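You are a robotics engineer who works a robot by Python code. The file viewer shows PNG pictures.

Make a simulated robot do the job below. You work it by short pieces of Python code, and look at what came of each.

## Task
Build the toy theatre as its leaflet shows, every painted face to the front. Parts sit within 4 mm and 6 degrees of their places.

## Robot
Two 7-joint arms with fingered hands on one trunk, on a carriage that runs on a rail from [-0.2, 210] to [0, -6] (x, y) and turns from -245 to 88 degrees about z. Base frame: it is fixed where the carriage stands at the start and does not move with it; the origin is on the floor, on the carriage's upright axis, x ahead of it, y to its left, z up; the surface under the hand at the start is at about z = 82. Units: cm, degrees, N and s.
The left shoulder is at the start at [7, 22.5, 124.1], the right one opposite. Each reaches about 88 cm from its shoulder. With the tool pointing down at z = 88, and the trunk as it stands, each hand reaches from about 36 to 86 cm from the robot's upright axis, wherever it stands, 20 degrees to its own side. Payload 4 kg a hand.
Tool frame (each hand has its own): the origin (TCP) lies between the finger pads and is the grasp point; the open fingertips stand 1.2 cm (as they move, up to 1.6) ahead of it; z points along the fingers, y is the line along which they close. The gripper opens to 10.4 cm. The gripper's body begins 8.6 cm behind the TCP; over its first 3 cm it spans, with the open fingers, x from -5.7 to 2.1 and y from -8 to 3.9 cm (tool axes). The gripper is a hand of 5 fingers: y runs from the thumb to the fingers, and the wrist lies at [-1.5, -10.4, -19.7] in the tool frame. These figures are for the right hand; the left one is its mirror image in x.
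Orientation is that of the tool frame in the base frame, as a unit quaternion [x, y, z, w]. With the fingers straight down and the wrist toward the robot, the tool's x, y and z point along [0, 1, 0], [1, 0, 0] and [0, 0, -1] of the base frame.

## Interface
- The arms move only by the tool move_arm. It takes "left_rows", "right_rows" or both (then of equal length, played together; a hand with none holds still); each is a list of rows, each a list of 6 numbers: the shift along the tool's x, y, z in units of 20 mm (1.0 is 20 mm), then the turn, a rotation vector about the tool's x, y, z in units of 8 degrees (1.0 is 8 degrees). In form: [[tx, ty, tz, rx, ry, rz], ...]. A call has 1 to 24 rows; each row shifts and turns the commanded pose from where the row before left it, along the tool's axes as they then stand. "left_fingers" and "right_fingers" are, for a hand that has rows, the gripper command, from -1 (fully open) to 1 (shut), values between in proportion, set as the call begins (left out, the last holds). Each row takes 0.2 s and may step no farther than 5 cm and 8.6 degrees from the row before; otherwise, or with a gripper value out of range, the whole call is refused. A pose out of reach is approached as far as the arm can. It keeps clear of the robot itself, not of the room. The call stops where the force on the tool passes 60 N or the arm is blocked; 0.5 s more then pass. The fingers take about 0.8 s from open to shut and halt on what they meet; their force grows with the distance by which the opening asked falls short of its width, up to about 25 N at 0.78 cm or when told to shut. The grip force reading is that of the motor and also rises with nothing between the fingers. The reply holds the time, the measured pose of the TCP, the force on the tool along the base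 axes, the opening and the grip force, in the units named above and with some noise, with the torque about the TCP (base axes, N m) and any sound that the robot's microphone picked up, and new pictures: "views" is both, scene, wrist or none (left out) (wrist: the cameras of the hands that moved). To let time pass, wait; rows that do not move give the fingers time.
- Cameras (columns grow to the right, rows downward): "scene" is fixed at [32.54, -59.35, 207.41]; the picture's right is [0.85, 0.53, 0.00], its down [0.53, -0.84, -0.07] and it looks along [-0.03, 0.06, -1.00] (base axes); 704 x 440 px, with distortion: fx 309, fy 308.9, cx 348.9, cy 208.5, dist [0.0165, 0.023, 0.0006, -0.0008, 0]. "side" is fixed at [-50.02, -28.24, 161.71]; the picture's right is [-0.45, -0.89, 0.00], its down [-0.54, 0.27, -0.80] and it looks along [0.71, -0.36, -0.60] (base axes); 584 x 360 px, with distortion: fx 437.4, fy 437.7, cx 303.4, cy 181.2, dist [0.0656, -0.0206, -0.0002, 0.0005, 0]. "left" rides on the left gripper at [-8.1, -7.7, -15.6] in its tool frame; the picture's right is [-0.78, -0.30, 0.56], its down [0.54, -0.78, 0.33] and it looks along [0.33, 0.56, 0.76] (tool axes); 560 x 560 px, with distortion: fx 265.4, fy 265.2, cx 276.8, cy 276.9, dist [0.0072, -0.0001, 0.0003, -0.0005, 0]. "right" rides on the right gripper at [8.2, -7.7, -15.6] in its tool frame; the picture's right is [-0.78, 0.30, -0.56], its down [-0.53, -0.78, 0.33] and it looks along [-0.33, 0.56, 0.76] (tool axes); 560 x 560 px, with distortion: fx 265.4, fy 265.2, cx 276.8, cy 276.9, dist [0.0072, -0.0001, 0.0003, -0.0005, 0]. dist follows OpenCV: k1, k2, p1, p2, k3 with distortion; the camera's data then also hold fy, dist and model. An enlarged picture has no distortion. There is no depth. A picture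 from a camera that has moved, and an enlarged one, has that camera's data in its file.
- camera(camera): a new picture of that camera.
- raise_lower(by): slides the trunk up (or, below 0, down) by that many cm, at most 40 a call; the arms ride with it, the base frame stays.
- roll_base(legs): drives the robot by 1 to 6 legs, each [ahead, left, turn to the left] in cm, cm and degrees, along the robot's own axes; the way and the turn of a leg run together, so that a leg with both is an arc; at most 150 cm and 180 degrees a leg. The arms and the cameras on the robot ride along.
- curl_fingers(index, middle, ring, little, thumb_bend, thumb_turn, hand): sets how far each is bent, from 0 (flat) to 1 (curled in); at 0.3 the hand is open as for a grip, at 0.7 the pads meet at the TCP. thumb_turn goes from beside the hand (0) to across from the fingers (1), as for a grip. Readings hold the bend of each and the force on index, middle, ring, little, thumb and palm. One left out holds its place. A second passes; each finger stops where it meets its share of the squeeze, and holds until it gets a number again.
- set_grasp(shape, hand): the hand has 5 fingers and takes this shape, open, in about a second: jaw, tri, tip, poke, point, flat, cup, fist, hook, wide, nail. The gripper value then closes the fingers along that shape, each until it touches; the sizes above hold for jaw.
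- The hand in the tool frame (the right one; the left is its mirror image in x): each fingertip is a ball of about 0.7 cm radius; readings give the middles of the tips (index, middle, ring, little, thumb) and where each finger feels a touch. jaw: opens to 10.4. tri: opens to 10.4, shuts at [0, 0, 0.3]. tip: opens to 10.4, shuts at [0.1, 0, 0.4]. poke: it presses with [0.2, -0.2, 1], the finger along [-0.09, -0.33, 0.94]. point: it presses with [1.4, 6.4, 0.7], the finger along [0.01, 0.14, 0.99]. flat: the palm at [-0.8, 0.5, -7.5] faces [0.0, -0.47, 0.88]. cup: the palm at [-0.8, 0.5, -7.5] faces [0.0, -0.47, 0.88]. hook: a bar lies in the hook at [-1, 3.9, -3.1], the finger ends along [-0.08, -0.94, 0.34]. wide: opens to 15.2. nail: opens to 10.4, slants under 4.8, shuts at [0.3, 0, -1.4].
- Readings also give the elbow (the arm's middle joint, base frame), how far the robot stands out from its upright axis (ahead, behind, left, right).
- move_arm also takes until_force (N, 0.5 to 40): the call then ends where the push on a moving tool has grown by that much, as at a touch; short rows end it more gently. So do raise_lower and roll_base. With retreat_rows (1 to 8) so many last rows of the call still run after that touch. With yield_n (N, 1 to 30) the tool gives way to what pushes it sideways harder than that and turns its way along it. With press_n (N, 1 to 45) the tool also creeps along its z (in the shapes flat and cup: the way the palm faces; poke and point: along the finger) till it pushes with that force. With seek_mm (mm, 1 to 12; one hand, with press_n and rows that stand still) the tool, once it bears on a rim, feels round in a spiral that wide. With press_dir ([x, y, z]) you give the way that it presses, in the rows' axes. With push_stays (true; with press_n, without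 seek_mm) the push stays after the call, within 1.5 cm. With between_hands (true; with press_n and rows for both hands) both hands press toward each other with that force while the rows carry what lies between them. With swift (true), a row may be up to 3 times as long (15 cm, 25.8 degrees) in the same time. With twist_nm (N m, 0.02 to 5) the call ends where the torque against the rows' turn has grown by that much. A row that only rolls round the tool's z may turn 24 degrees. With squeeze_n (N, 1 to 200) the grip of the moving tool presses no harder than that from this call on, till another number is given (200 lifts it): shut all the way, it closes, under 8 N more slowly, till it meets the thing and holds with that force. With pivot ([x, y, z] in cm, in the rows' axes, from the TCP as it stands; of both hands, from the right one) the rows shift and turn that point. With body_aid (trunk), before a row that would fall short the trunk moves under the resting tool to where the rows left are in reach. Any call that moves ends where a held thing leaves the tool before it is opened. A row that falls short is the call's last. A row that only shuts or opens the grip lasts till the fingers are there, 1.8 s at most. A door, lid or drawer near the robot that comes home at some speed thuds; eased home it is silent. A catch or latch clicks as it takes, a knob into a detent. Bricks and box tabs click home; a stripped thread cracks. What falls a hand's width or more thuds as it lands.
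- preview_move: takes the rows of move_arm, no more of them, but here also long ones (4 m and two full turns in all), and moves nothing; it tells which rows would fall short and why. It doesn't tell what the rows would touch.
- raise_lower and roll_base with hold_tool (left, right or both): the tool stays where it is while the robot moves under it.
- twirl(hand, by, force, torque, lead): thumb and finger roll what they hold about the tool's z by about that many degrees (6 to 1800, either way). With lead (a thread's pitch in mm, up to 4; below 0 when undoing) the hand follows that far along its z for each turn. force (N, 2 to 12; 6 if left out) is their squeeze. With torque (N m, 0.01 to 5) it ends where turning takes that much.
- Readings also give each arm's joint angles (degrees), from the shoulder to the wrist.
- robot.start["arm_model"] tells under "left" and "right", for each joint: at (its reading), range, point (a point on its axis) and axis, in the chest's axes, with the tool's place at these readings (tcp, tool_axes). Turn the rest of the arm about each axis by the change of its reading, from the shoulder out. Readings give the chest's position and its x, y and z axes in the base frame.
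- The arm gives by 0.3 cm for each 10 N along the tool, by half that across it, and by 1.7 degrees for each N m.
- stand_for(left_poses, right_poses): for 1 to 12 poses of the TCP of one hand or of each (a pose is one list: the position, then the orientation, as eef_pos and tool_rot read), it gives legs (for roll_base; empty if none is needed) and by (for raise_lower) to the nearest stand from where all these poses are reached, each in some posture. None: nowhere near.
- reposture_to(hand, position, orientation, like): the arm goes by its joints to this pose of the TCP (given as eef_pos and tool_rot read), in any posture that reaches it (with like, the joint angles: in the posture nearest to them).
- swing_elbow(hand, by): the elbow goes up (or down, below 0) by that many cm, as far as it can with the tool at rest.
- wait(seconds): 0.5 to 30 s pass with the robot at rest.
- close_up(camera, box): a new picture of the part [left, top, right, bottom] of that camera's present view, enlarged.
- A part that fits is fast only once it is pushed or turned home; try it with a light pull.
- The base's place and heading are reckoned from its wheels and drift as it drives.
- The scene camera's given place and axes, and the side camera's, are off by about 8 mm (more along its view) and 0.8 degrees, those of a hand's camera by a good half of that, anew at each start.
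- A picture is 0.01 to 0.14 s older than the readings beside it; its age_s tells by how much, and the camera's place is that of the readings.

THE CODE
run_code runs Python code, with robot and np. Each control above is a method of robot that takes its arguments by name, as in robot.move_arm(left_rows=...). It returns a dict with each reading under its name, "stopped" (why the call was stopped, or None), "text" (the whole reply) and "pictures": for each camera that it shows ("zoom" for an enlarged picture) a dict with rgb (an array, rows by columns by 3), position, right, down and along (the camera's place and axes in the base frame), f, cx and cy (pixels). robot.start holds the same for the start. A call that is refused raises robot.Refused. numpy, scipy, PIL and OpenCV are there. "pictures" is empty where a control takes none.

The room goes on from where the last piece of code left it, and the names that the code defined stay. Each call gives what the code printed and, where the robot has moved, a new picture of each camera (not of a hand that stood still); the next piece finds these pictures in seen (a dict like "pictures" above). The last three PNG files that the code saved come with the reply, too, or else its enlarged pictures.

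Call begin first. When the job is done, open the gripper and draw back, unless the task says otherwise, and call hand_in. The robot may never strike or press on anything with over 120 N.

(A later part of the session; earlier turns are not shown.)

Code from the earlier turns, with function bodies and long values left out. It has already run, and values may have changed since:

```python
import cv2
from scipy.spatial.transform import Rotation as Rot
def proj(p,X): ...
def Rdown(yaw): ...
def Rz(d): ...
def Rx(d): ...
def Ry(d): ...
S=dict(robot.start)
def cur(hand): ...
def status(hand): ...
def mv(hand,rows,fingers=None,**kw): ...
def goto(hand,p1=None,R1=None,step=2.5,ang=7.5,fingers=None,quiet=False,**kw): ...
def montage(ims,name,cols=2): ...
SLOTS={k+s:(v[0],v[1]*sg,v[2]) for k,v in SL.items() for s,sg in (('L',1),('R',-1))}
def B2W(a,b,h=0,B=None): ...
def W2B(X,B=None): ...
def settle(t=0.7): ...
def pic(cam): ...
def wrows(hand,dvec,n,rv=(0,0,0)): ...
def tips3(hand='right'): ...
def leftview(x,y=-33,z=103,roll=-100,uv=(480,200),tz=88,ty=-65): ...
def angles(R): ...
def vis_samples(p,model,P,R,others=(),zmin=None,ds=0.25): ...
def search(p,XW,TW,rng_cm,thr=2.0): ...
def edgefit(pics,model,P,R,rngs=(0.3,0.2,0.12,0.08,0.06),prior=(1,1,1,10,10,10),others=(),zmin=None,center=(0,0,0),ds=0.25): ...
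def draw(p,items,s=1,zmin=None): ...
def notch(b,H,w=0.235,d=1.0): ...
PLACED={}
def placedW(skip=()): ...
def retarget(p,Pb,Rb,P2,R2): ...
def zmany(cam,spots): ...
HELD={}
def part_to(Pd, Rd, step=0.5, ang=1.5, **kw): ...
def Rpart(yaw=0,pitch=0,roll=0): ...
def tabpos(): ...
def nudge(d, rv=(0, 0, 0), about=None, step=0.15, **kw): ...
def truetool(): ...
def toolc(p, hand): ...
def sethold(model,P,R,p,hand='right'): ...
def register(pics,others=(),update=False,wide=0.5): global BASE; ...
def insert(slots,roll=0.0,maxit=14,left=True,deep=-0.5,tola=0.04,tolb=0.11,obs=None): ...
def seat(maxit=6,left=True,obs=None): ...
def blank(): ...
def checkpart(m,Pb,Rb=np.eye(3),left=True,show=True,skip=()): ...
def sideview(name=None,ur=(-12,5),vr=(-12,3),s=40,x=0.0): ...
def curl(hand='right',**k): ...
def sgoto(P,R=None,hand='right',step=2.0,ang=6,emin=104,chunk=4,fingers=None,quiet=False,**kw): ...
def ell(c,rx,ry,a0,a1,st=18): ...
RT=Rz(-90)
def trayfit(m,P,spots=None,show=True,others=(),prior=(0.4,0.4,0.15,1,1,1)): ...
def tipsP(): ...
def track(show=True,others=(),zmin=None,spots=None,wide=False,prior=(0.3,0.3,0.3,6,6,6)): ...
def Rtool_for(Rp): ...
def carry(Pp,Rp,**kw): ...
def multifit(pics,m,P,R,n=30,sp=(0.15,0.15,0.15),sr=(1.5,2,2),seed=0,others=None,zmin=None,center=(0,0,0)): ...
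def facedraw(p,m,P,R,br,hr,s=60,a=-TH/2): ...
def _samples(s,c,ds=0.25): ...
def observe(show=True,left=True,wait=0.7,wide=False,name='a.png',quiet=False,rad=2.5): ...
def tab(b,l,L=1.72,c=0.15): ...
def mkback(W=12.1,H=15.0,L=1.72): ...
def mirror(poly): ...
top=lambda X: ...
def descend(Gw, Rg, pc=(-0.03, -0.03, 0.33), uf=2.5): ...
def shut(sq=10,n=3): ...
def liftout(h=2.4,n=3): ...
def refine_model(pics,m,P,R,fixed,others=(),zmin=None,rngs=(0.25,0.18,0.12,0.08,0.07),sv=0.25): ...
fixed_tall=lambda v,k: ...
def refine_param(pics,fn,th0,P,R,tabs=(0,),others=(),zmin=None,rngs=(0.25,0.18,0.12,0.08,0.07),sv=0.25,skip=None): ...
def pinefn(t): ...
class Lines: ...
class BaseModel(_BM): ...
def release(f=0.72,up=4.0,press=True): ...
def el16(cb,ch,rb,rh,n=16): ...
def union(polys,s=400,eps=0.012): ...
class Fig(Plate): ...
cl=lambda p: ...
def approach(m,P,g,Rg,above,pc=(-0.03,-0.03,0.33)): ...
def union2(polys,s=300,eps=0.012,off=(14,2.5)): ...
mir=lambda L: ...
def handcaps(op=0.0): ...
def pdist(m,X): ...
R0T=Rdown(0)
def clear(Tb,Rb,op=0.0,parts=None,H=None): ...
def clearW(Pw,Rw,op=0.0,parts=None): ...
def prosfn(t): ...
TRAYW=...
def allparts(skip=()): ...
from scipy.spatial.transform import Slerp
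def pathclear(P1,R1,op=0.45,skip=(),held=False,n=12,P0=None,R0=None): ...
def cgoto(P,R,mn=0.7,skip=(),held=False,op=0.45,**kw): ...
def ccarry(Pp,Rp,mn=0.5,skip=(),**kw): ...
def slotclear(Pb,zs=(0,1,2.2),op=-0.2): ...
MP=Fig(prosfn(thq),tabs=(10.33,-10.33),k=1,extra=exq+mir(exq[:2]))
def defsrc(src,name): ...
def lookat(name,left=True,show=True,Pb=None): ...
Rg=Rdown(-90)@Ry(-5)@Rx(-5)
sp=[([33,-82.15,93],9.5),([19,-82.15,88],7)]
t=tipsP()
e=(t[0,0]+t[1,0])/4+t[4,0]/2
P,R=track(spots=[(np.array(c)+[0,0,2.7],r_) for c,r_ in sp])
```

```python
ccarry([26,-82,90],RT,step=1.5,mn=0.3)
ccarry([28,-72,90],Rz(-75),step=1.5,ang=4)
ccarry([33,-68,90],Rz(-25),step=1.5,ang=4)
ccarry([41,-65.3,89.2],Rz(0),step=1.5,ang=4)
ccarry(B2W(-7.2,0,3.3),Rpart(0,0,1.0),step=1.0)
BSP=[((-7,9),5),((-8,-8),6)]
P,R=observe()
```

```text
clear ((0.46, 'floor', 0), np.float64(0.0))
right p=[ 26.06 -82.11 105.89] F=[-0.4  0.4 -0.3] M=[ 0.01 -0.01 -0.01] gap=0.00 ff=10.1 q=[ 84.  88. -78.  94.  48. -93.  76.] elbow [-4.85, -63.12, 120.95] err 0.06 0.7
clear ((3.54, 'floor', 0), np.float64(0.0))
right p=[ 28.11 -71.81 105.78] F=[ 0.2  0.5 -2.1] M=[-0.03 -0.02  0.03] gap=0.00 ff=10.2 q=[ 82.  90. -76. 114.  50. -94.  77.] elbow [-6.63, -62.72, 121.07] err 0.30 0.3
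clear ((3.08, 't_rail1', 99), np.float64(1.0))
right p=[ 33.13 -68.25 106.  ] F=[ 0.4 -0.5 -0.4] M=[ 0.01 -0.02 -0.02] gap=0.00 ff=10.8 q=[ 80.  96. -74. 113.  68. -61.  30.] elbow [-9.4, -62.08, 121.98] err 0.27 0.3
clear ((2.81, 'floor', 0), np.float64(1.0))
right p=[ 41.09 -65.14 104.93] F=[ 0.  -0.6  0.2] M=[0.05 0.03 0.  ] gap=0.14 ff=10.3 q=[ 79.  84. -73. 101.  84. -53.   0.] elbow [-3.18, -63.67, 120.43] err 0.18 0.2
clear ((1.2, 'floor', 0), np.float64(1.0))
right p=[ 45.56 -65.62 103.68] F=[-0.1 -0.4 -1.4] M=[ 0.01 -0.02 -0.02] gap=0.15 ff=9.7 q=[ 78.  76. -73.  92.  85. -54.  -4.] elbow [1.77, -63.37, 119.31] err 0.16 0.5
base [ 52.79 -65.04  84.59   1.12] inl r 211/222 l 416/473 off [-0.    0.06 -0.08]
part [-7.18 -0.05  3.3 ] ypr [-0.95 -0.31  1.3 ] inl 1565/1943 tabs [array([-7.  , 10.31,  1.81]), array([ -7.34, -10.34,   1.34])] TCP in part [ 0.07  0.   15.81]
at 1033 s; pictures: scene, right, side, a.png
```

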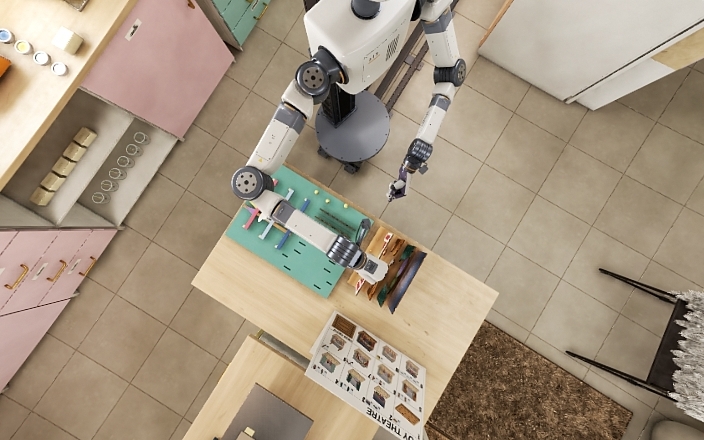

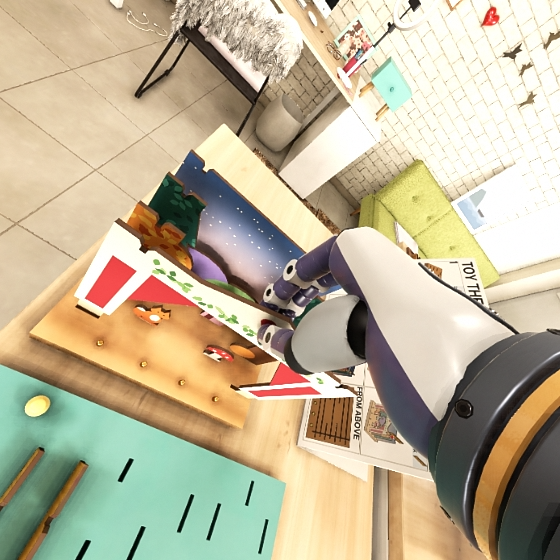

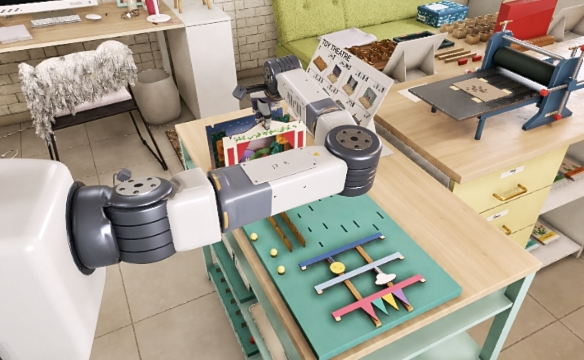

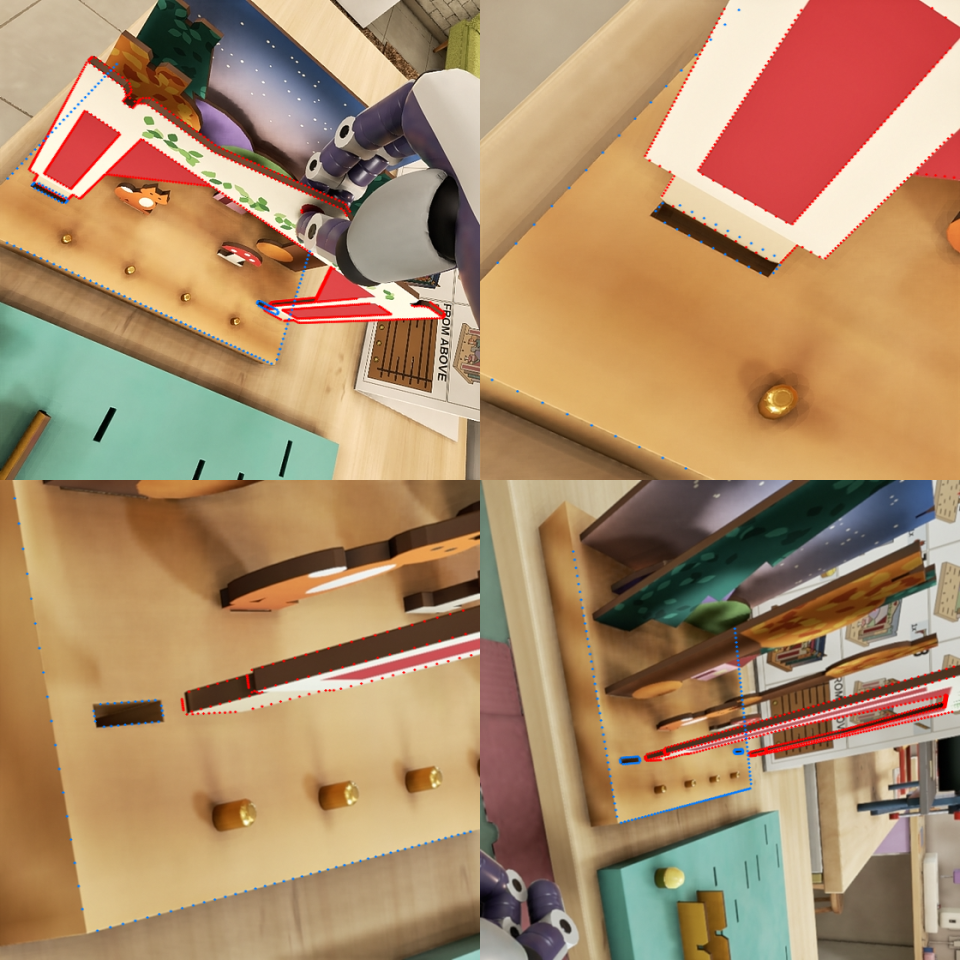

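```python
r=part_to(B2W(-6.75,0,2.55),Rpart(0,0,1.4),until_force=2.5)
P,R=observe(show=False)
ok=insert(['prosL','prosR'],roll=1.4,tolb=0.07,maxit=16); print(ok)
P,R=observe()
```

```text
base [ 52.76 -65.01  84.54   1.23] inl r 283/298 l 389/456 off [ 0.02  0.04 -0.01]
part [-6.67 -0.01  2.58] ypr [-0.44 -0.38  1.44] inl 1616/1977 tabs [array([-6.58, 10.36,  1.12]), array([ -6.74, -10.29,   0.6 ])] TCP in part [ 0.07  0.01 15.82]
0 ea [-0.17 -0.01] eb [-0.03 -0.04] h [1.12 0.6 ] ypr [-0.44 -0.38  1.44] q 0.82 grip [ 0.07  0.01 15.82] F [-0.2  0.4 -1.3]
1 ea [-0.21  0.44] eb [0.59 0.58] h [0.35 0.43] ypr [-1.8   0.83 -0.22] q 0.53 grip [-0.18 -0.01 15.86] F [ 0.  -0.4  0.3]
2 ea [-0.11  0.47] eb [0.39 0.38] h [-0.08  0.06] ypr [-1.61  1.16 -0.39] q 0.57 grip [-0.08 -0.05 15.84] F [ 0.   0.5 -0.6]
3 ea [0.36 0.26] eb [0.51 0.51] h [0.   0.04] ypr [ 0.28  0.95 -0.11] q 0.80 grip [ 0.05  0.   15.8 ] F [ 0.  -0.3 -0.7]
4 ea [0.29 0.17] eb [0.33 0.33] h [-0.04  0.06] ypr [ 0.34  1.57 -0.28] q 0.81 grip [ 0.05  0.01 15.8 ] F [-0.1  0.6  0.7]
5 ea [0.08 0.1 ] eb [0.46 0.46] h [0.   0.04] ypr [-0.06  0.72 -0.11] q 0.82 grip [ 0.04  0.01 15.8 ] F [ 0.2 -0.2 -0.1]
6 ea [0.09 0.05] eb [0.41 0.41] h [0.02 0.03] ypr [ 0.13  0.92 -0.02] q 0.80 grip [ 0.02  0.03 15.75] F [ 0.2 -1.5  1.2]
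7 ea [1.38 0.11] eb [0.49 0.45] h [0.02 0.11] ypr [ 3.53  4.1  -0.24] q 0.49 grip [-0.17  0.01 15.68] F [-0.2  0.   1.8]
8 ea [1.36 0.11] eb [0.46 0.42] h [-0.    0.06] ypr [ 3.48  2.86 -0.17] q 0.52 grip [-0.16  0.04 15.7 ] F [ 1.1 -1.1  2.6]
9 ea [1.68 0.09] eb [0.52 0.46] h [-0.01  0.06] ypr [ 4.41  2.66 -0.19] q 0.91 grip [-0.    0.07 15.72] F [ 0.3 -1.2  2.3]
10 ea [1.58 0.16] eb [0.43 0.38] h [-0.    0.06] ypr [ 3.95  3.16 -0.16] q 0.91 grip [-0.01  0.03 15.73] F [-0.4  0.   1.8]
11 ea [0.52 0.17] eb [0.37 0.37] h [-0.01  0.06] ypr [ 0.95  1.1  -0.21] q 0.88 grip [-0.   -0.05 15.74] F [-0.1 -0.6  1.5]
12 ea [0.47 0.2 ] eb [0.33 0.33] h [-0.01  0.06] ypr [ 0.75  1.4  -0.18] q 0.88 grip [-0.01 -0.15 15.74] F [ 0.  -0.6  3.6]
13 ea [0.48 0.21] eb [0.33 0.33] h [0.01 0.06] ypr [ 0.73  1.16 -0.16] q 0.88 grip [ 0.   -0.15 15.71] F [-0.1  0.1  3.1]
14 ea [-0.38  0.25] eb [0.4  0.39] h [0.02 0.04] ypr [-1.74  0.32 -0.05] q 0.82 grip [-0.06 -0.15 15.69] F [-0.6  1.   4.9]
15 ea [-0.36  0.25] eb [0.41 0.4 ] h [-0.03  0.03] ypr [-1.68  0.35 -0.17] q 0.73 grip [-0.13 -0.17 15.7 ] F [0.2 0.4 4.6]
False
base [ 52.74 -64.89  84.35   1.04] inl r 269/279 l 401/451 off [-0.1  -0.06  0.06]
part [-6.65 -0.44  1.73] ypr [-2.08 -0.3   0.05] inl 1456/1762 tabs [array([-6.27,  9.88,  0.02]), array([ -7.02, -10.76,   0.  ])] TCP in part [-0.02 -0.14 15.68]
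at 1063 s; pictures: scene, right, side, a.png
```

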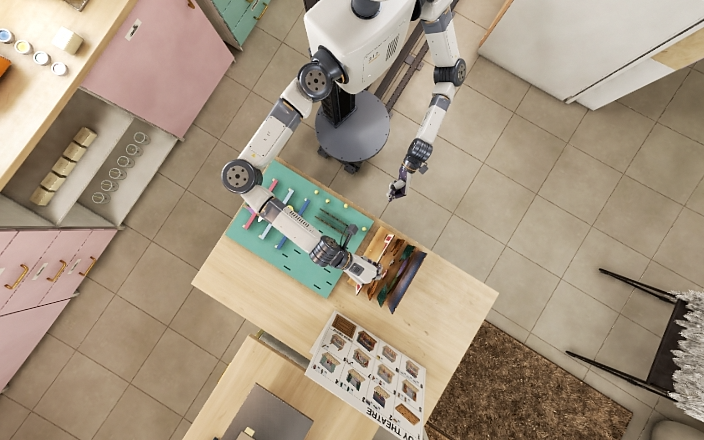

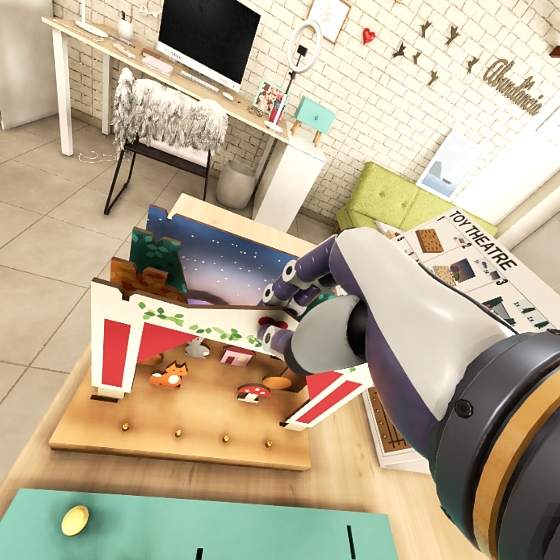

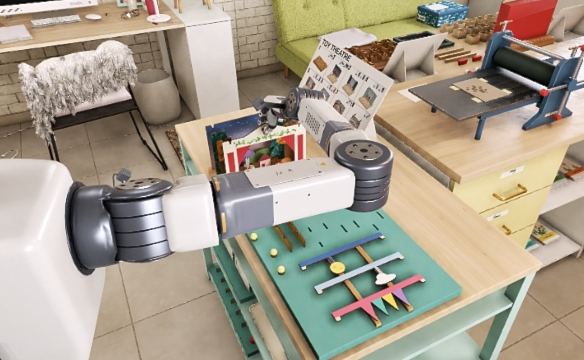

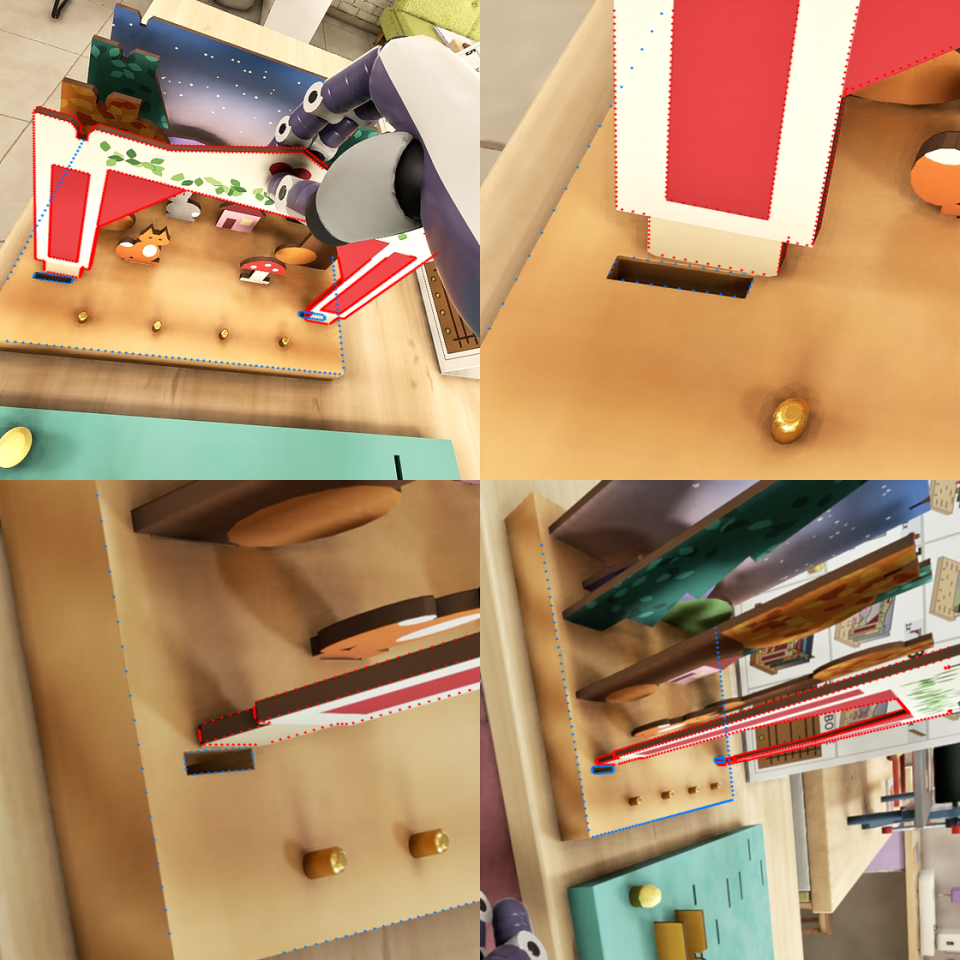

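```python
print(tips3(),status('right')); print(np.round(tipsP()[[0,1,4]],2).tolist()); print('hand vs part',Rot.from_matrix(R0T.T@HELD['R'].T).as_euler('ZYX',degrees=True), S['chest position'])
nudge([0,0,0.35],step=0.12); settle(0.6); print(status('right'))
nudge([0,0,0.55],step=0.15)
P,R=observe(wide=True); print(tips3(),status('right')); print(np.round(tipsP()[[0,1,4]],2).tolist())
```

```text
idx [0.88 0.65 0.42] mid [-0.83  0.71  0.37] th [-0.01 -0.67  0.28] f [1.6 7.9 9.5] gap 0.23 right p=[ 45.99 -65.63 101.94] F=[0.5 0.4 5.1] M=[-0.03  0.02  0.07] gap=0.23 ff=10.6 q=[ 66.  83. -71.  91. 105. -30.  -4.]
[[0.81, 0.69, 15.72], [0.7, -0.97, 15.35], [-0.55, 0.02, 15.2]]
hand vs part [  5.    14.77 -19.14] [-0.07, -5.89, 120.68]
right p=[ 46.03 -65.68 102.07] F=[ 0.3  0.  -0.2] M=[-0.01  0.04  0.  ] gap=0.25 ff=9.7 q=[ 66.  83. -71.  91. 105. -30.  -4.]
base [ 52.73 -65.03  84.46   1.04] inl r 264/288 l 395/461 off [-0.06  0.06 -0.06]
part [-6.55 -2.06  2.91] ypr [-7.33 -2.32 -2.96] inl 420/2117 tabs [array([-5.16,  8.07,  0.66]), array([ -7.83, -12.39,   1.73])] TCP in part [ 0.26  0.56 15.19]
idx [0.88 0.65 0.42] mid [-0.92  0.62  0.37] th [ 0.04 -0.71  0.2 ] f [3.1 4.7 7.8] gap 0.21 right p=[ 46.03 -65.65 102.6 ] F=[ 0.4 -0.1 -0.9] M=[-0.05  0.01 -0.01] gap=0.21 ff=10.1 q=[ 67.  83. -71.  92. 105. -31.  -3.]
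[[1.01, 1.46, 15.26], [0.95, -0.27, 14.75], [-0.36, 0.72, 14.83]]
at 1066 s; pictures: scene, right, side, a.png
```

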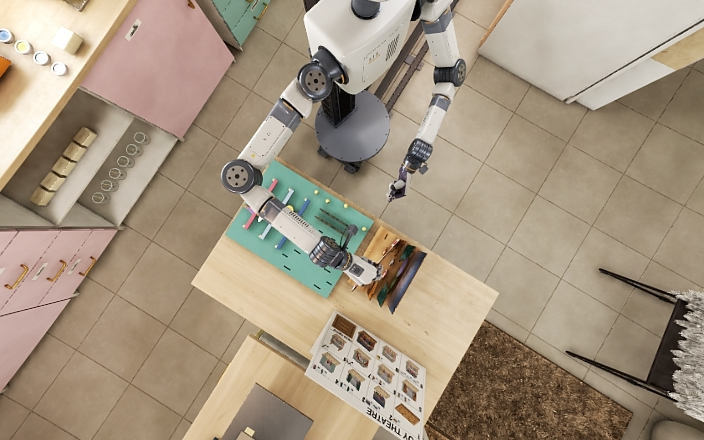

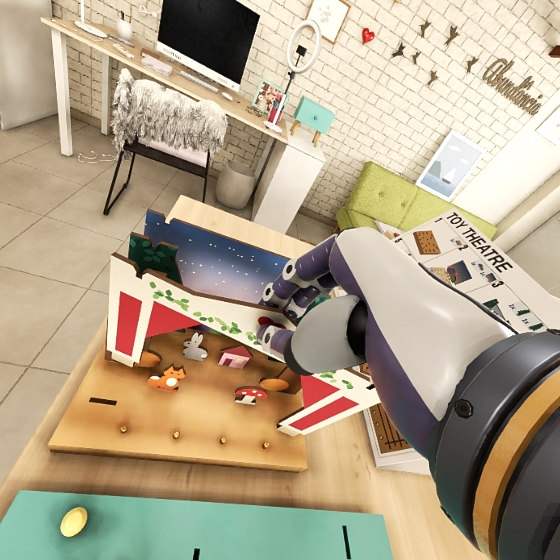

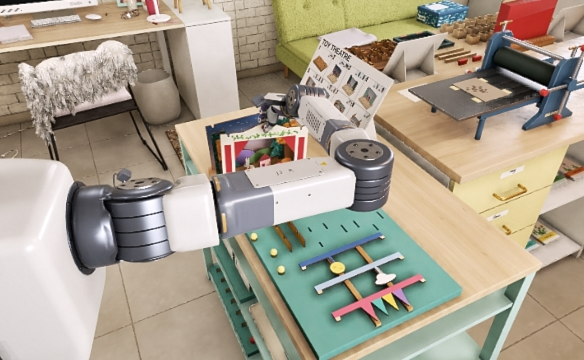

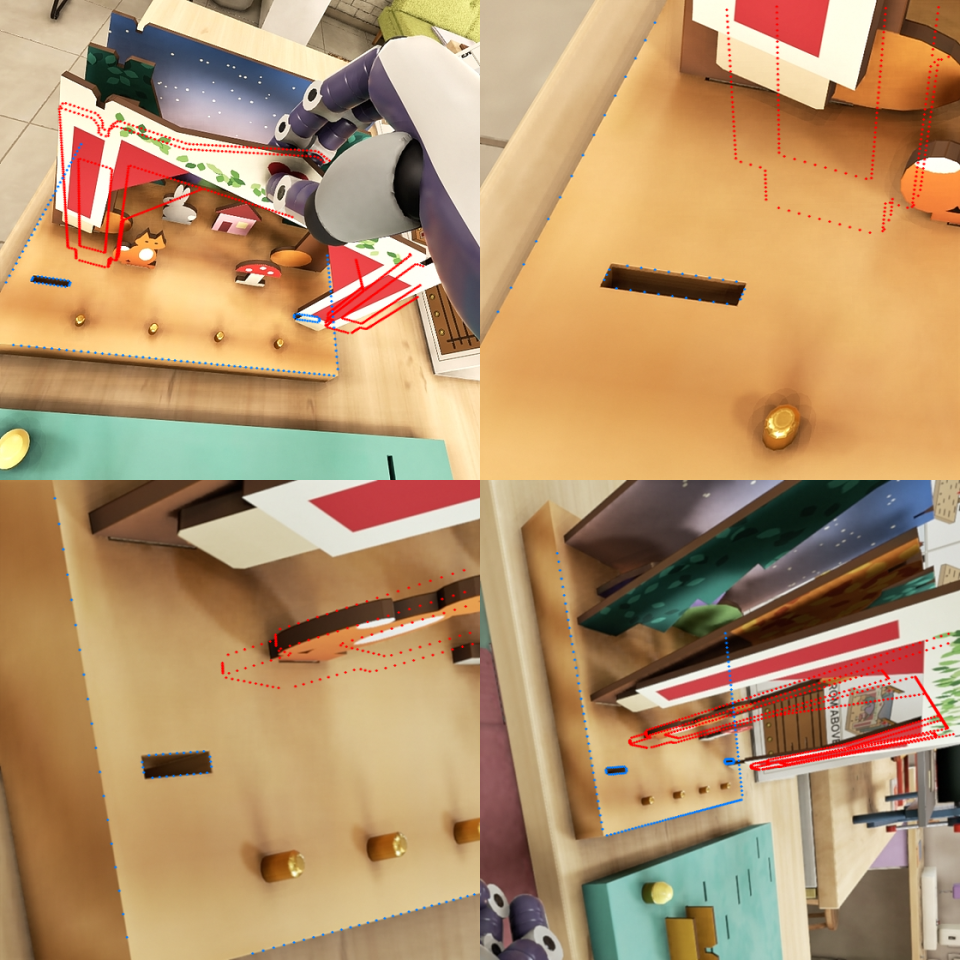

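```python
def coarse(p,m,Pp,ctr,R0,ys,ps,rs,top=6,others=()):
    # pivot at the pinch: Pp (world) = point ctr of the part
    im=np.asarray(p['rgb']).astype(np.uint8); E=cv2.Canny(cv2.GaussianBlur(im,(0,0),1.0),40,90); DT=np.minimum(cv2.distanceTransform(255-E,cv2.DIST_L2,3),8)
    X,T=vis_samples(p,m,Pp-R0@ctr,R0,ds=0.4); out=[]; H,W=DT.shape
    for y in ys:
        for q in ps:
            for r in rs:
                R=R0@Rot.from_euler('ZYX',[y,q,r],degrees=True).as_matrix(); uv=proj(p,Pp+(X-ctr)@R.T); u=np.round(uv).astype(int); ok=(u[:,0]>=0)&(u[:,0]<W)&(u[:,1]>=0)&(u[:,1]<H)
                out.append(((DT[u[ok,1],u[ok,0]].sum()+5*(~ok).sum())/len(X),y,q,r))
    out.sort(); return out[:top]
def reacquire(ctr,ys,ps,rs,R0=None,show=True):
    m=HELD['model']; R0=Rpart() if R0 is None else R0; ctr=np.array(ctr,float)
    Pt,Rt=toolc(pic('right'),'right'); mid=Pt+R0@(np.r_[0,(m.poly.max(0)+m.poly.min(0))/2]-ctr); size=np.abs(m.poly.max(0)-m.poly.min(0)).max()/2
    pr=zmany('right',[(mid,size+3)]); Pt,Rt=toolc(pr[0],'right'); t=np.array(S['right_fingertips']); pc=Pt+Rt@((t[0]+t[1])/4+t[4]/2)
    c=coarse(pr[0],m,pc,ctr,R0,ys,ps,rs); best=None
    for s,y,q,r in c:
        R=R0@Rot.from_euler('ZYX',[y,q,r],degrees=True).as_matrix(); o=edgefit(pr,m,pc-R@ctr,R,rngs=(0.5,0.3,0.2,0.12,0.08),prior=(0.3,0.3,0.3,4,4,4),center=ctr)
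        if best is None or o[2]['inl']>best[2]['inl']: best=o
    P,R,info=best; sethold(m,P,R,pr[0]); HELD['info']=info; print(c[0],'part',W2B(P),angles(R),'inl %d/%d'%(info['inl'],info['ntot']))
    if show: montage([draw(pr[0],[(m,P,R,(255,0,0))])],'a.png',cols=1)
reacquire([0,-0.05,15.35],np.arange(-24,3,1.5),np.arange(-18,4,1.5),np.arange(-6,9,1.0),show=False)
P,R=observe(wait=0); print(np.round(tipsP()[[0,1,4]],2).tolist()); print('hand vs part',Rot.from_matrix(R0T.T@HELD['R'].T).as_euler('ZYX',degrees=True))
def heldclear():
    m=HELD['model']; a=m.poly; d=np.roll(a,-1,0)-a; pts=np.concatenate([a[i]+np.outer(np.linspace(0,1,max(2,int(np.linalg.norm(d[i])/0.2))),d[i]) for i in range(len(a))])
    X=np.array([W2B(x) for x in HELD['P']+np.c_[np.zeros(len(pts)),pts]@HELD['Rw'].T]); out=[]
    for n,(mm,P,R) in PLACED.items():
        dd=pdist(mm,(X-P)@R)-0.18; j=dd.argmin(); out.append((round(float(dd[j]),2),n,np.round(X[j],1).tolist()))
    return sorted(out)[:3]
print(heldclear())
```

```text
(np.float64(1.0130250151107822), np.float64(-12.0), np.float64(-4.5), np.float64(2.0)) part [-5.25 -0.08  2.43] [-12.75  -5.09   2.78] inl 689/736
base [ 52.74 -65.03  84.46   1.06] inl r 272/281 l 351/394 off [-0.06  0.04 -0.07]
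part [-5.25 -0.1   2.42] ypr [-12.8   -5.08   2.76] inl 1621/2155 tabs [array([-2.84, 10.02,  1.2 ]), array([ -7.32, -10.13,   0.21])] TCP in part [ 0.06 -0.13 15.71]
[[0.72, 0.83, 15.66], [0.82, -0.93, 15.31], [-0.58, -0.06, 15.36]]
hand vs part [ -4.27  12.47 -13.91]
[(-0.0, 'treeL', [-2.6, 11.2, 1.4]), (1.67, 'fox', [-3.4, 8.3, 2.8]), (2.79, 'mush', [-7.1, -8.5, 2.0])]
at 1066 s; pictures: a.png
```

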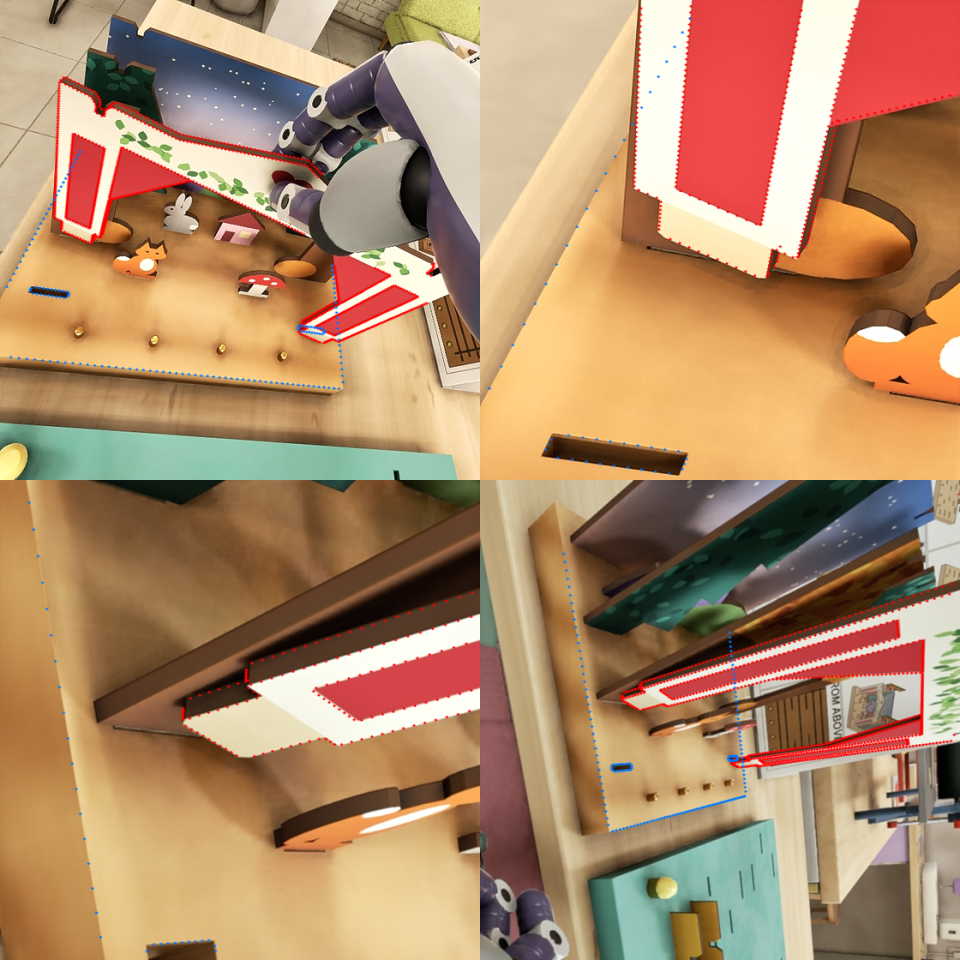

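```python
p0,r0=cur('right'); print(Rot.from_matrix(Rdown(1.1).T@r0).as_euler('ZYX',degrees=True))
Rt1=Rdown(1.1)@Ry(12)@Rx(-6)
sl=Slerp([0,1],Rot.from_matrix([r0,Rt1]))
ctr=[0,-0.05,15.35]
for u,d in ((0.0,[-0.6,0,1.0]),(0.5,[-1.8,0,1.5]),(1.0,[-2.3,0,1.5])):
    goto('right',p0+d,sl(u).as_matrix(),step=0.3,ang=1.5,quiet=True); settle(0.8)
    reacquire(ctr,np.arange(-24,10,1.5),np.arange(-15,12,1.5),np.arange(-3,9,1.0),show=False)
    print(tips3(),status('right'),heldclear()[:2],'hand vs part',Rot.from_matrix(R0T.T@HELD['R'].T).as_euler('ZYX',degrees=True), np.round(tabpos(),2).tolist())
P,R=observe(wait=0)
```

```text
[  7.21  14.72 -19.26]
(np.float64(1.244520746275436), np.float64(-13.5), np.float64(-6.0), np.float64(3.0)) part [-5.49 -0.24  3.48] [-13.18  -6.95   2.98] inl 675/732
idx [0.88 0.65 0.42] mid [-0.92  0.62  0.37] th [ 0.04 -0.71  0.2 ] f [3.1 4.9 8.1] gap 0.21 right p=[ 45.29 -65.73 103.58] F=[ 0.  -0.8 -0.7] M=[ 0.    0.   -0.03] gap=0.21 ff=9.8 q=[ 67.  84. -70.  92. 105. -32.  -3.] [(0.14, 'treeL', [-2.7, 11.0, 2.5]), (1.95, 'fox', [-3.6, 8.1, 3.9])] hand vs part [ -4.17  12.24 -11.83] [[-2.98, 9.86, 2.31], [-7.56, -10.26, 1.25]]
(np.float64(1.5215678821910512), np.float64(-9.0), np.float64(-3.0), np.float64(1.0)) part [-7.63 -0.18  3.8 ] [-8.41 -2.89  1.13] inl 704/740
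idx [0.92 0.67 0.37] mid [-0.92  0.62  0.37] th [ 0.04 -0.71  0.2 ] f [3.1 4.8 7.9] gap 0.21 right p=[ 44.32 -65.65 104.16] F=[ 0.2  0.  -0.2] M=[ 0.    0.02 -0.04] gap=0.21 ff=10.2 q=[ 70.  82. -68.  89. 107. -44.  -8.] [(2.43, 'fox', [-6.2, 8.9, 2.4]), (3.28, 'treeL', [-5.9, 11.2, 2.5])] hand vs part [-4.14 12.19 -9.9 ] [[-6.04, 10.06, 2.28], [-9.04, -10.38, 1.88]]
(np.float64(1.1593311877620545), np.float64(1.5), np.float64(1.5), np.float64(-1.0)) part [-9.41 -0.5   3.81] [ 0.75  1.01 -0.33] inl 691/731
idx [0.9  0.62 0.24] mid [-0.92  0.62  0.37] th [-0.13 -0.87  0.18] f [3.1 5.  8.1] gap 0.21 right p=[ 43.66 -65.69 103.97] F=[-0.7 -0.2  0.2] M=[ 0.01  0.01 -0.02] gap=0.21 ff=10.0 q=[ 73.  78. -67.  84. 106. -56. -12.] [(5.06, 'fox', [-9.5, 8.1, 3.8]), (5.14, 'mush', [-9.3, -9.1, 3.9])] hand vs part [ 0.14 12.42 -6.93] [[-9.57, 9.81, 2.03], [-9.3, -10.84, 2.15]]
base [ 52.75 -64.93  84.54   1.22] inl r 243/247 l 426/484 off [-0.08 -0.04 -0.15]
part [-9.42 -0.59  3.74] ypr [ 0.55  1.08 -0.4 ] inl 1320/1426 tabs [array([-9.55,  9.73,  1.95]), array([ -9.35, -10.93,   2.09])] TCP in part [ 0.12 -0.05 15.7 ]
at 1073 s; pictures: scene, right, side, a.png
```

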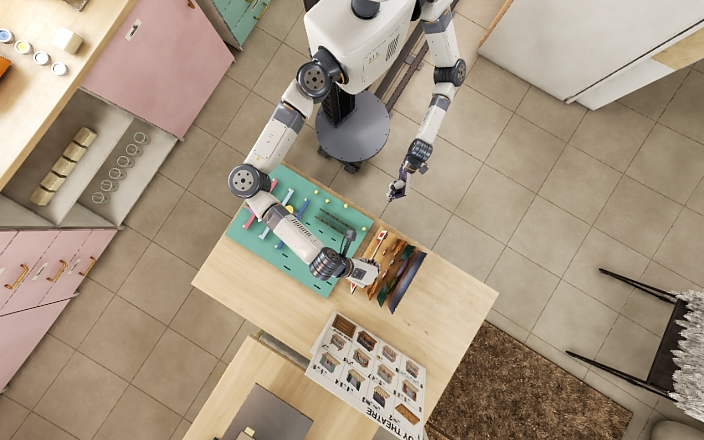

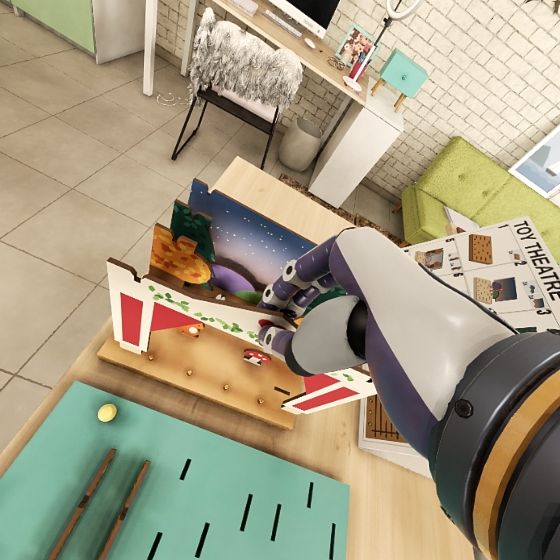

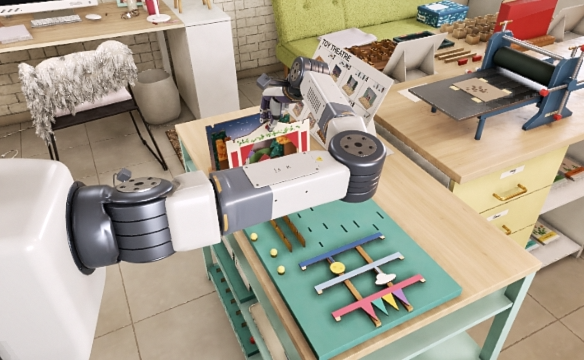

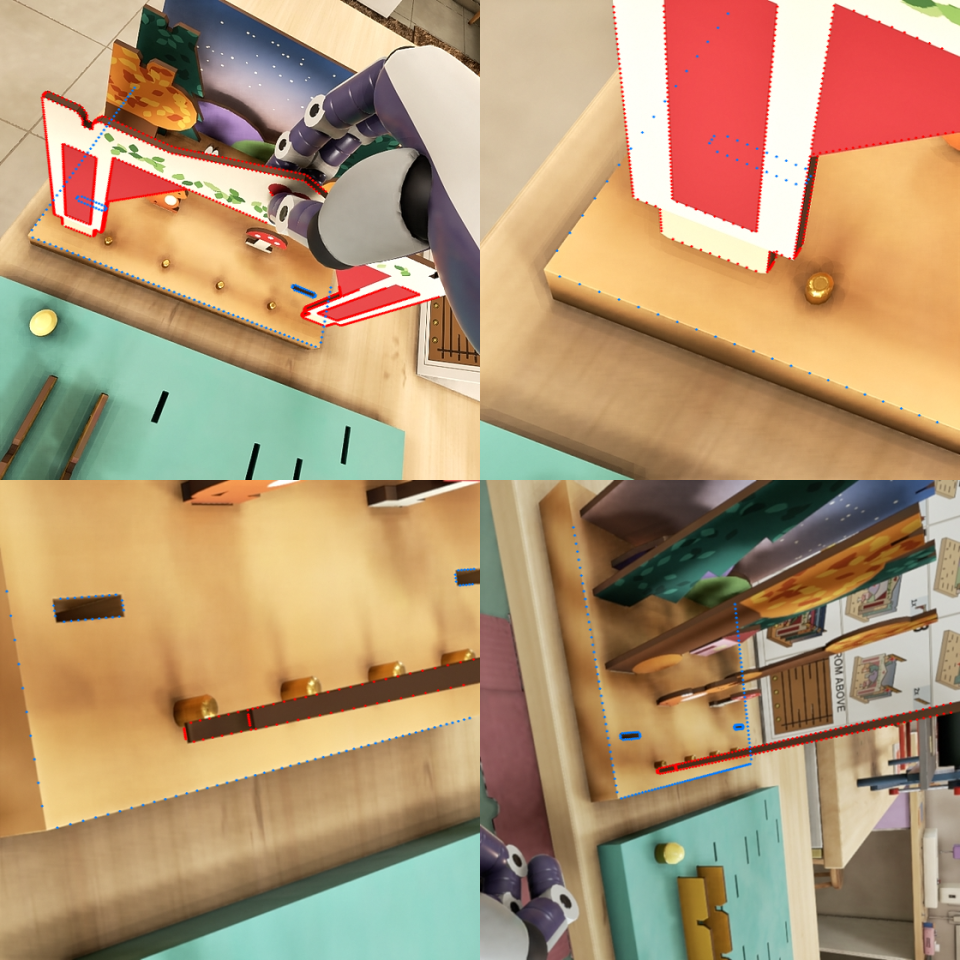

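```python
def obs2(ctr=None,left=True,show=False):
    observe(show=show,quiet=True,left=left,wait=0.7)
    if HELD['info']['inl']<0.7*HELD['info']['ntot']:
        t=tipsP(); c=GRIP if ctr is None else ctr
        reacquire(c,np.arange(-9,9.1,1.0),np.arange(-6,6.1,1.0),np.arange(-4,5,0.7),show=False); observe(show=show,quiet=True,left=left,wait=0)
def insert2(slots,roll=0.0,maxit=8,deep=-0.5,tola=0.04,tolb=0.1,hov=0.25,obs=obs2):
    tg=np.array([SLOTS[s][:2] for s in slots]); r0=cur('right')[1]
    for it in range(maxit):
        T=tabpos(); e=tg-T[:,:2]; h=T[:,2]; ypr=angles(HELD['Rw']); ins=h<-0.12; q=HELD['info']['inl']/max(1,HELD['info']['ntot'])
        print(it,'ea',e[:,0],'eb',e[:,1],'h',h,'ypr',ypr,'q %.2f'%q,'F',np.array(S['right_contact_force']),'hand-part',Rot.from_matrix(R0T.T@HELD['R'].T).as_euler('ZYX',degrees=True))
        if q<0.62: print('poor fit'); return False
        if np.degrees(Rot.from_matrix(r0.T@cur('right')[1]).magnitude())>5: print('hand turned too far'); return False
        if h.max()<deep: return True
        k=int(np.argmin(h)); o=1-k; about=B2W(*T[k]); rv=np.zeros(3); al=np.abs(e[:,0])<tola; okb=abs(e[:,1].mean())<tolb
        if ins.all():
            rv[0]=np.clip(-0.5*ypr[2],-0.6,0.6); d=[0,0.5*e[:,1].mean(),-0.4]; about=B2W(*T.mean(0)); act='in'
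        elif not ins.any():
            if h[k]<0.07 and not(al[k] and okb and h[k]<-0.03): d=[0,0,0.3]; act='lift'
            elif al[k] and okb and abs(e[o,0])<0.15 and h[k]<0.4 and (h[o]-h[k]>0.38 or al[o]): d=[0.5*e[k,0],0.5*e[k,1],-(h[k]+0.27)]; act='down1'
            else:
                if abs(e[o,0]-e[k,0])>0.07: rv[2]=-0.9*ypr[0]
                if abs(ypr[1])>1.5: rv[1]=-0.6*ypr[1]
                if abs(ypr[2]-roll)>0.3 and min(h)>0.15:
                    rv[0]=-0.9*(ypr[2]-roll)
                    if np.sign(roll)*np.sign(tg[k,1])>0: k,o=o,k; about=B2W(*T[k])
                d=[0.9*e[k,0],0.9*e[k,1],-(h[k]-hov) if abs(h[k]-hov)>0.1 else 0]; act='align'
        else:
            if al[o] and (h[o]>0.04 or h[o]<-0.04): d=[0,0.5*e[:,1].mean(),-(h[o]+0.3)]; act='down2'
            elif h[o]<0.06: d=[0,0,0.05]; rv[0]=0.45*np.sign(tg[o,1]); act='raise other'
            else: rv[2]=-0.9*np.degrees(e[o,0]/(tg[o,1]-tg[k,1])); d=[0,0,0]; act='yaw'
        print('   ',act,np.round(d,2),np.round(rv,2)); nudge(d,rv,about,until_force=2.5); obs()
    return False
GRIP=[0,-0.05,15.35]
part_to(B2W(-6.75,0,3.2),Rpart(0,0.5,1.4),step=0.3,ang=1,until_force=2.5)
obs2(show=True); print(tabpos(),angles(HELD['Rw']),HELD['info']['inl'],HELD['info']['ntot'])
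```

```text
[[ -6.4   10.34   1.68]
 [ -7.02 -10.31   1.3 ]] [-1.71  0.37  1.04] 1577 1953
at 1076 s; pictures: scene, right, side, a.png
```

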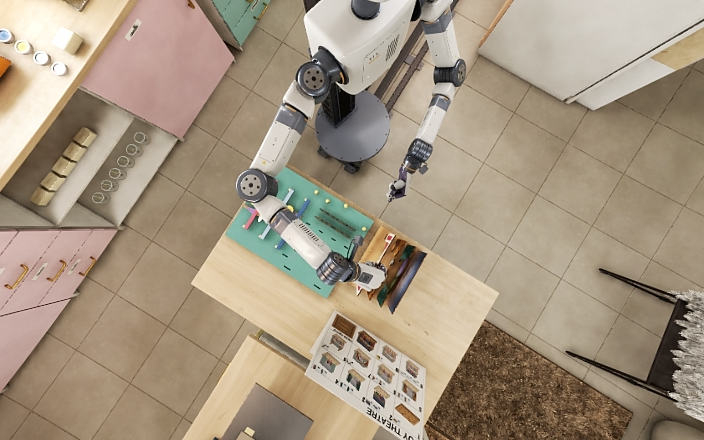

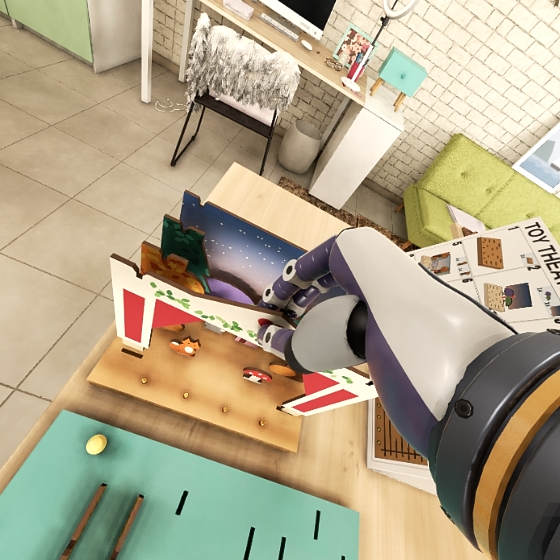

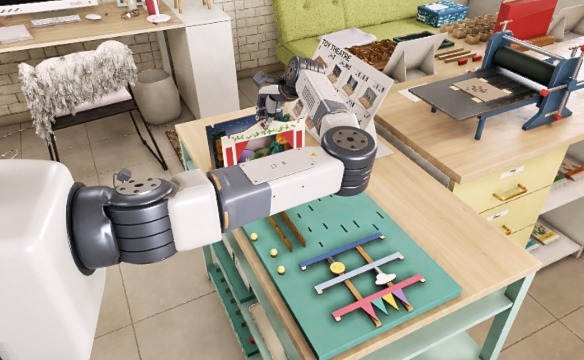

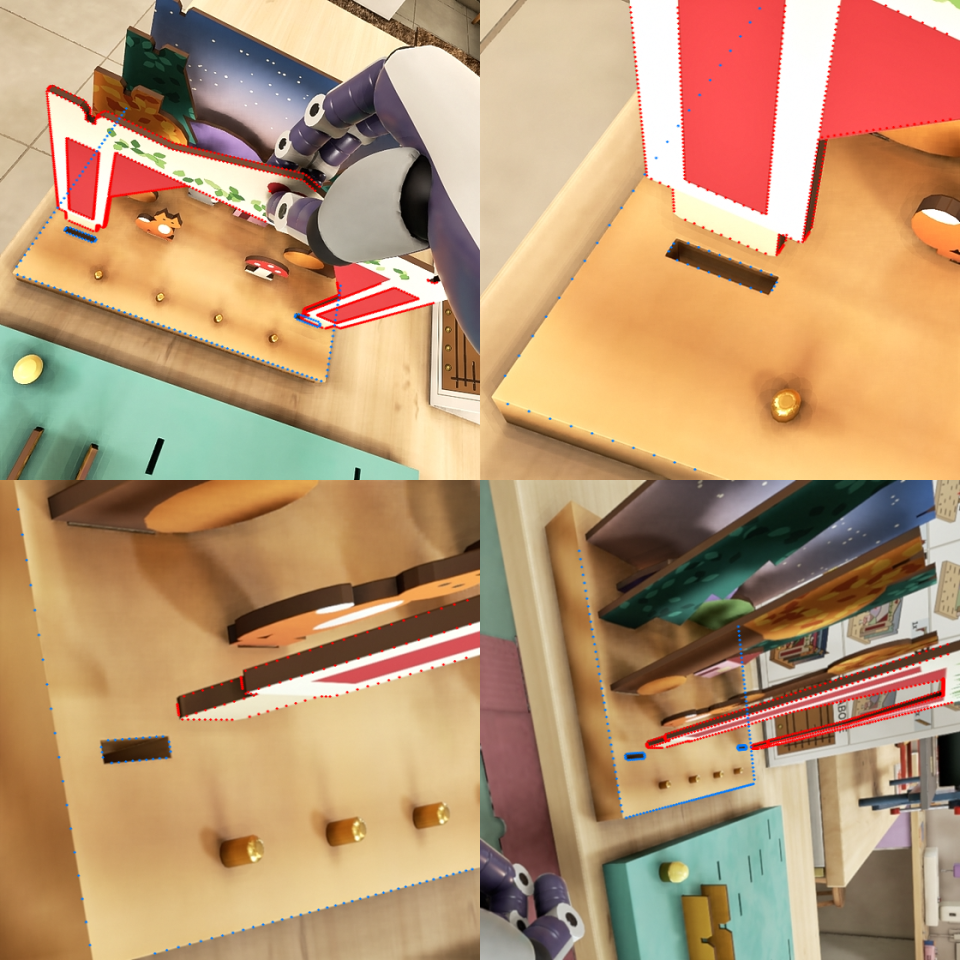

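```python
ok=insert2(['prosL','prosR'],roll=1.4,maxit=5,hov=0.3); print(ok); print(tabpos(),tips3()); blank()
```

```text
0 ea [-0.35  0.27] eb [-0.01 -0.02] h [1.68 1.3 ] ypr [-1.71  0.37  1.04] q 0.81 F [-0.3  0.6 -1.1] hand-part [-1.59 12.61 -6.58]
    align [ 0.24 -0.02 -1.  ] [0.32 0.   1.54]
1 ea [-0.09 -0.  ] eb [-0.08 -0.09] h [0.8 0.2] ypr [-0.23  0.2   1.67] q 0.82 F [ 0.8 -1.2 -0.6] hand-part [-1.65 12.66 -6.57]
    down1 [-0.   -0.05 -0.47] [0. 0. 0.]
2 ea [0.3  0.03] eb [-0.03 -0.04] h [ 0.32 -0.26] ypr [0.8  1.15 1.6 ] q 0.81 F [-0.1 -0.7 -0.8] hand-part [-0.83 12.72 -7.39]
    yaw [0 0 0] [ 0.    0.   -0.76]
3 ea [-0.35  0.03] eb [-0.03 -0.04] h [ 0.31 -0.31] ypr [-1.04  0.53  1.72] q 0.84 F [ 0.2 -0.4 -1. ] hand-part [-1.78 12.61 -6.92]
    yaw [0 0 0] [0.   0.   0.88]
4 ea [-0.05  0.04] eb [-0.01 -0.02] h [ 0.38 -0.24] ypr [-0.25  0.54  1.71] q 0.83 F [ 0.5  0.1 -0.7] hand-part [-1.77 12.68 -6.91]
    yaw [0 0 0] [0.   0.   0.13]
False
[[ -6.7   10.34   0.38]
 [ -6.8  -10.31  -0.24]] idx [0.89 0.65 0.44] mid [-0.98  0.67  0.41] th [ 0.04 -0.79  0.29] f [3.6 5.1 8.7] gap 0.07
at 1084 s; pictures: scene, right, side, a.png
```

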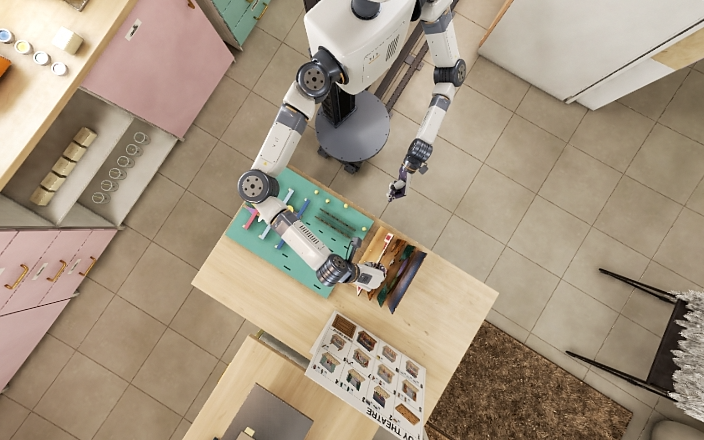

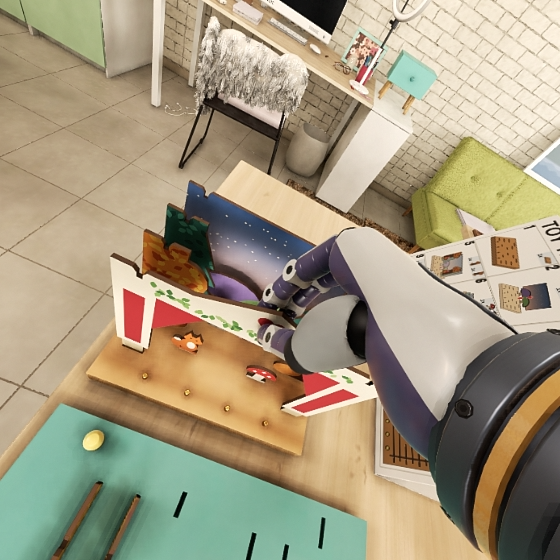

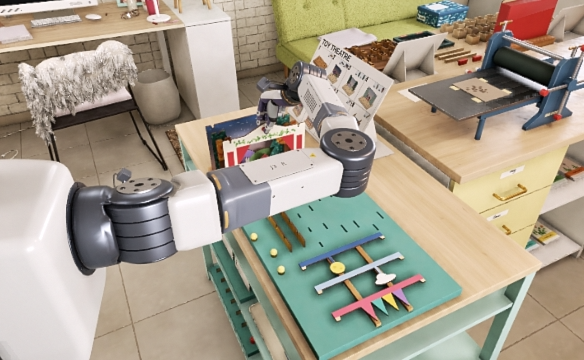

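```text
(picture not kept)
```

```python
nudge([0,0,-0.2],[0,0,0.15],B2W(*tabpos()[1]),until_force=2.5); obs2()
ok=insert2(['prosL','prosR'],roll=1.4,maxit=6,hov=0.3); print(ok); print(tabpos(),tips3()); blank()
```

```text
0 ea [-0.03  0.04] eb [-0.01 -0.02] h [ 0.1  -0.47] ypr [-0.2   0.21  1.57] q 0.82 F [-0.7  0.9 -0.3] hand-part [-1.61 12.62 -6.56]
    down2 [ 0.   -0.01 -0.4 ] [0. 0. 0.]
1 ea [-0.    0.04] eb [ 0.01 -0.  ] h [-0.22 -0.84] ypr [-0.11  0.3   1.7 ] q 0.83 F [-0.1 -0.5 -1.2] hand-part [-1.55 12.59 -6.64]
    in [ 0.   0.  -0.4] [-0.6  0.   0. ]
2 ea [0.   0.04] eb [-0.01 -0.01] h [-0.77 -1.08] ypr [-0.09  0.26  0.87] q 0.83 F [ 0.1 -0.5 -0.8] hand-part [-1.5  12.55 -6.48]
True
[[ -6.75  10.34  -0.77]
 [ -6.79 -10.32  -1.08]] idx [0.89 0.65 0.44] mid [-0.98  0.67  0.41] th [ 0.04 -0.79  0.29] f [3.4 5.1 8.6] gap 0.07
at 1089 s; pictures: scene, right, side, a.png
```

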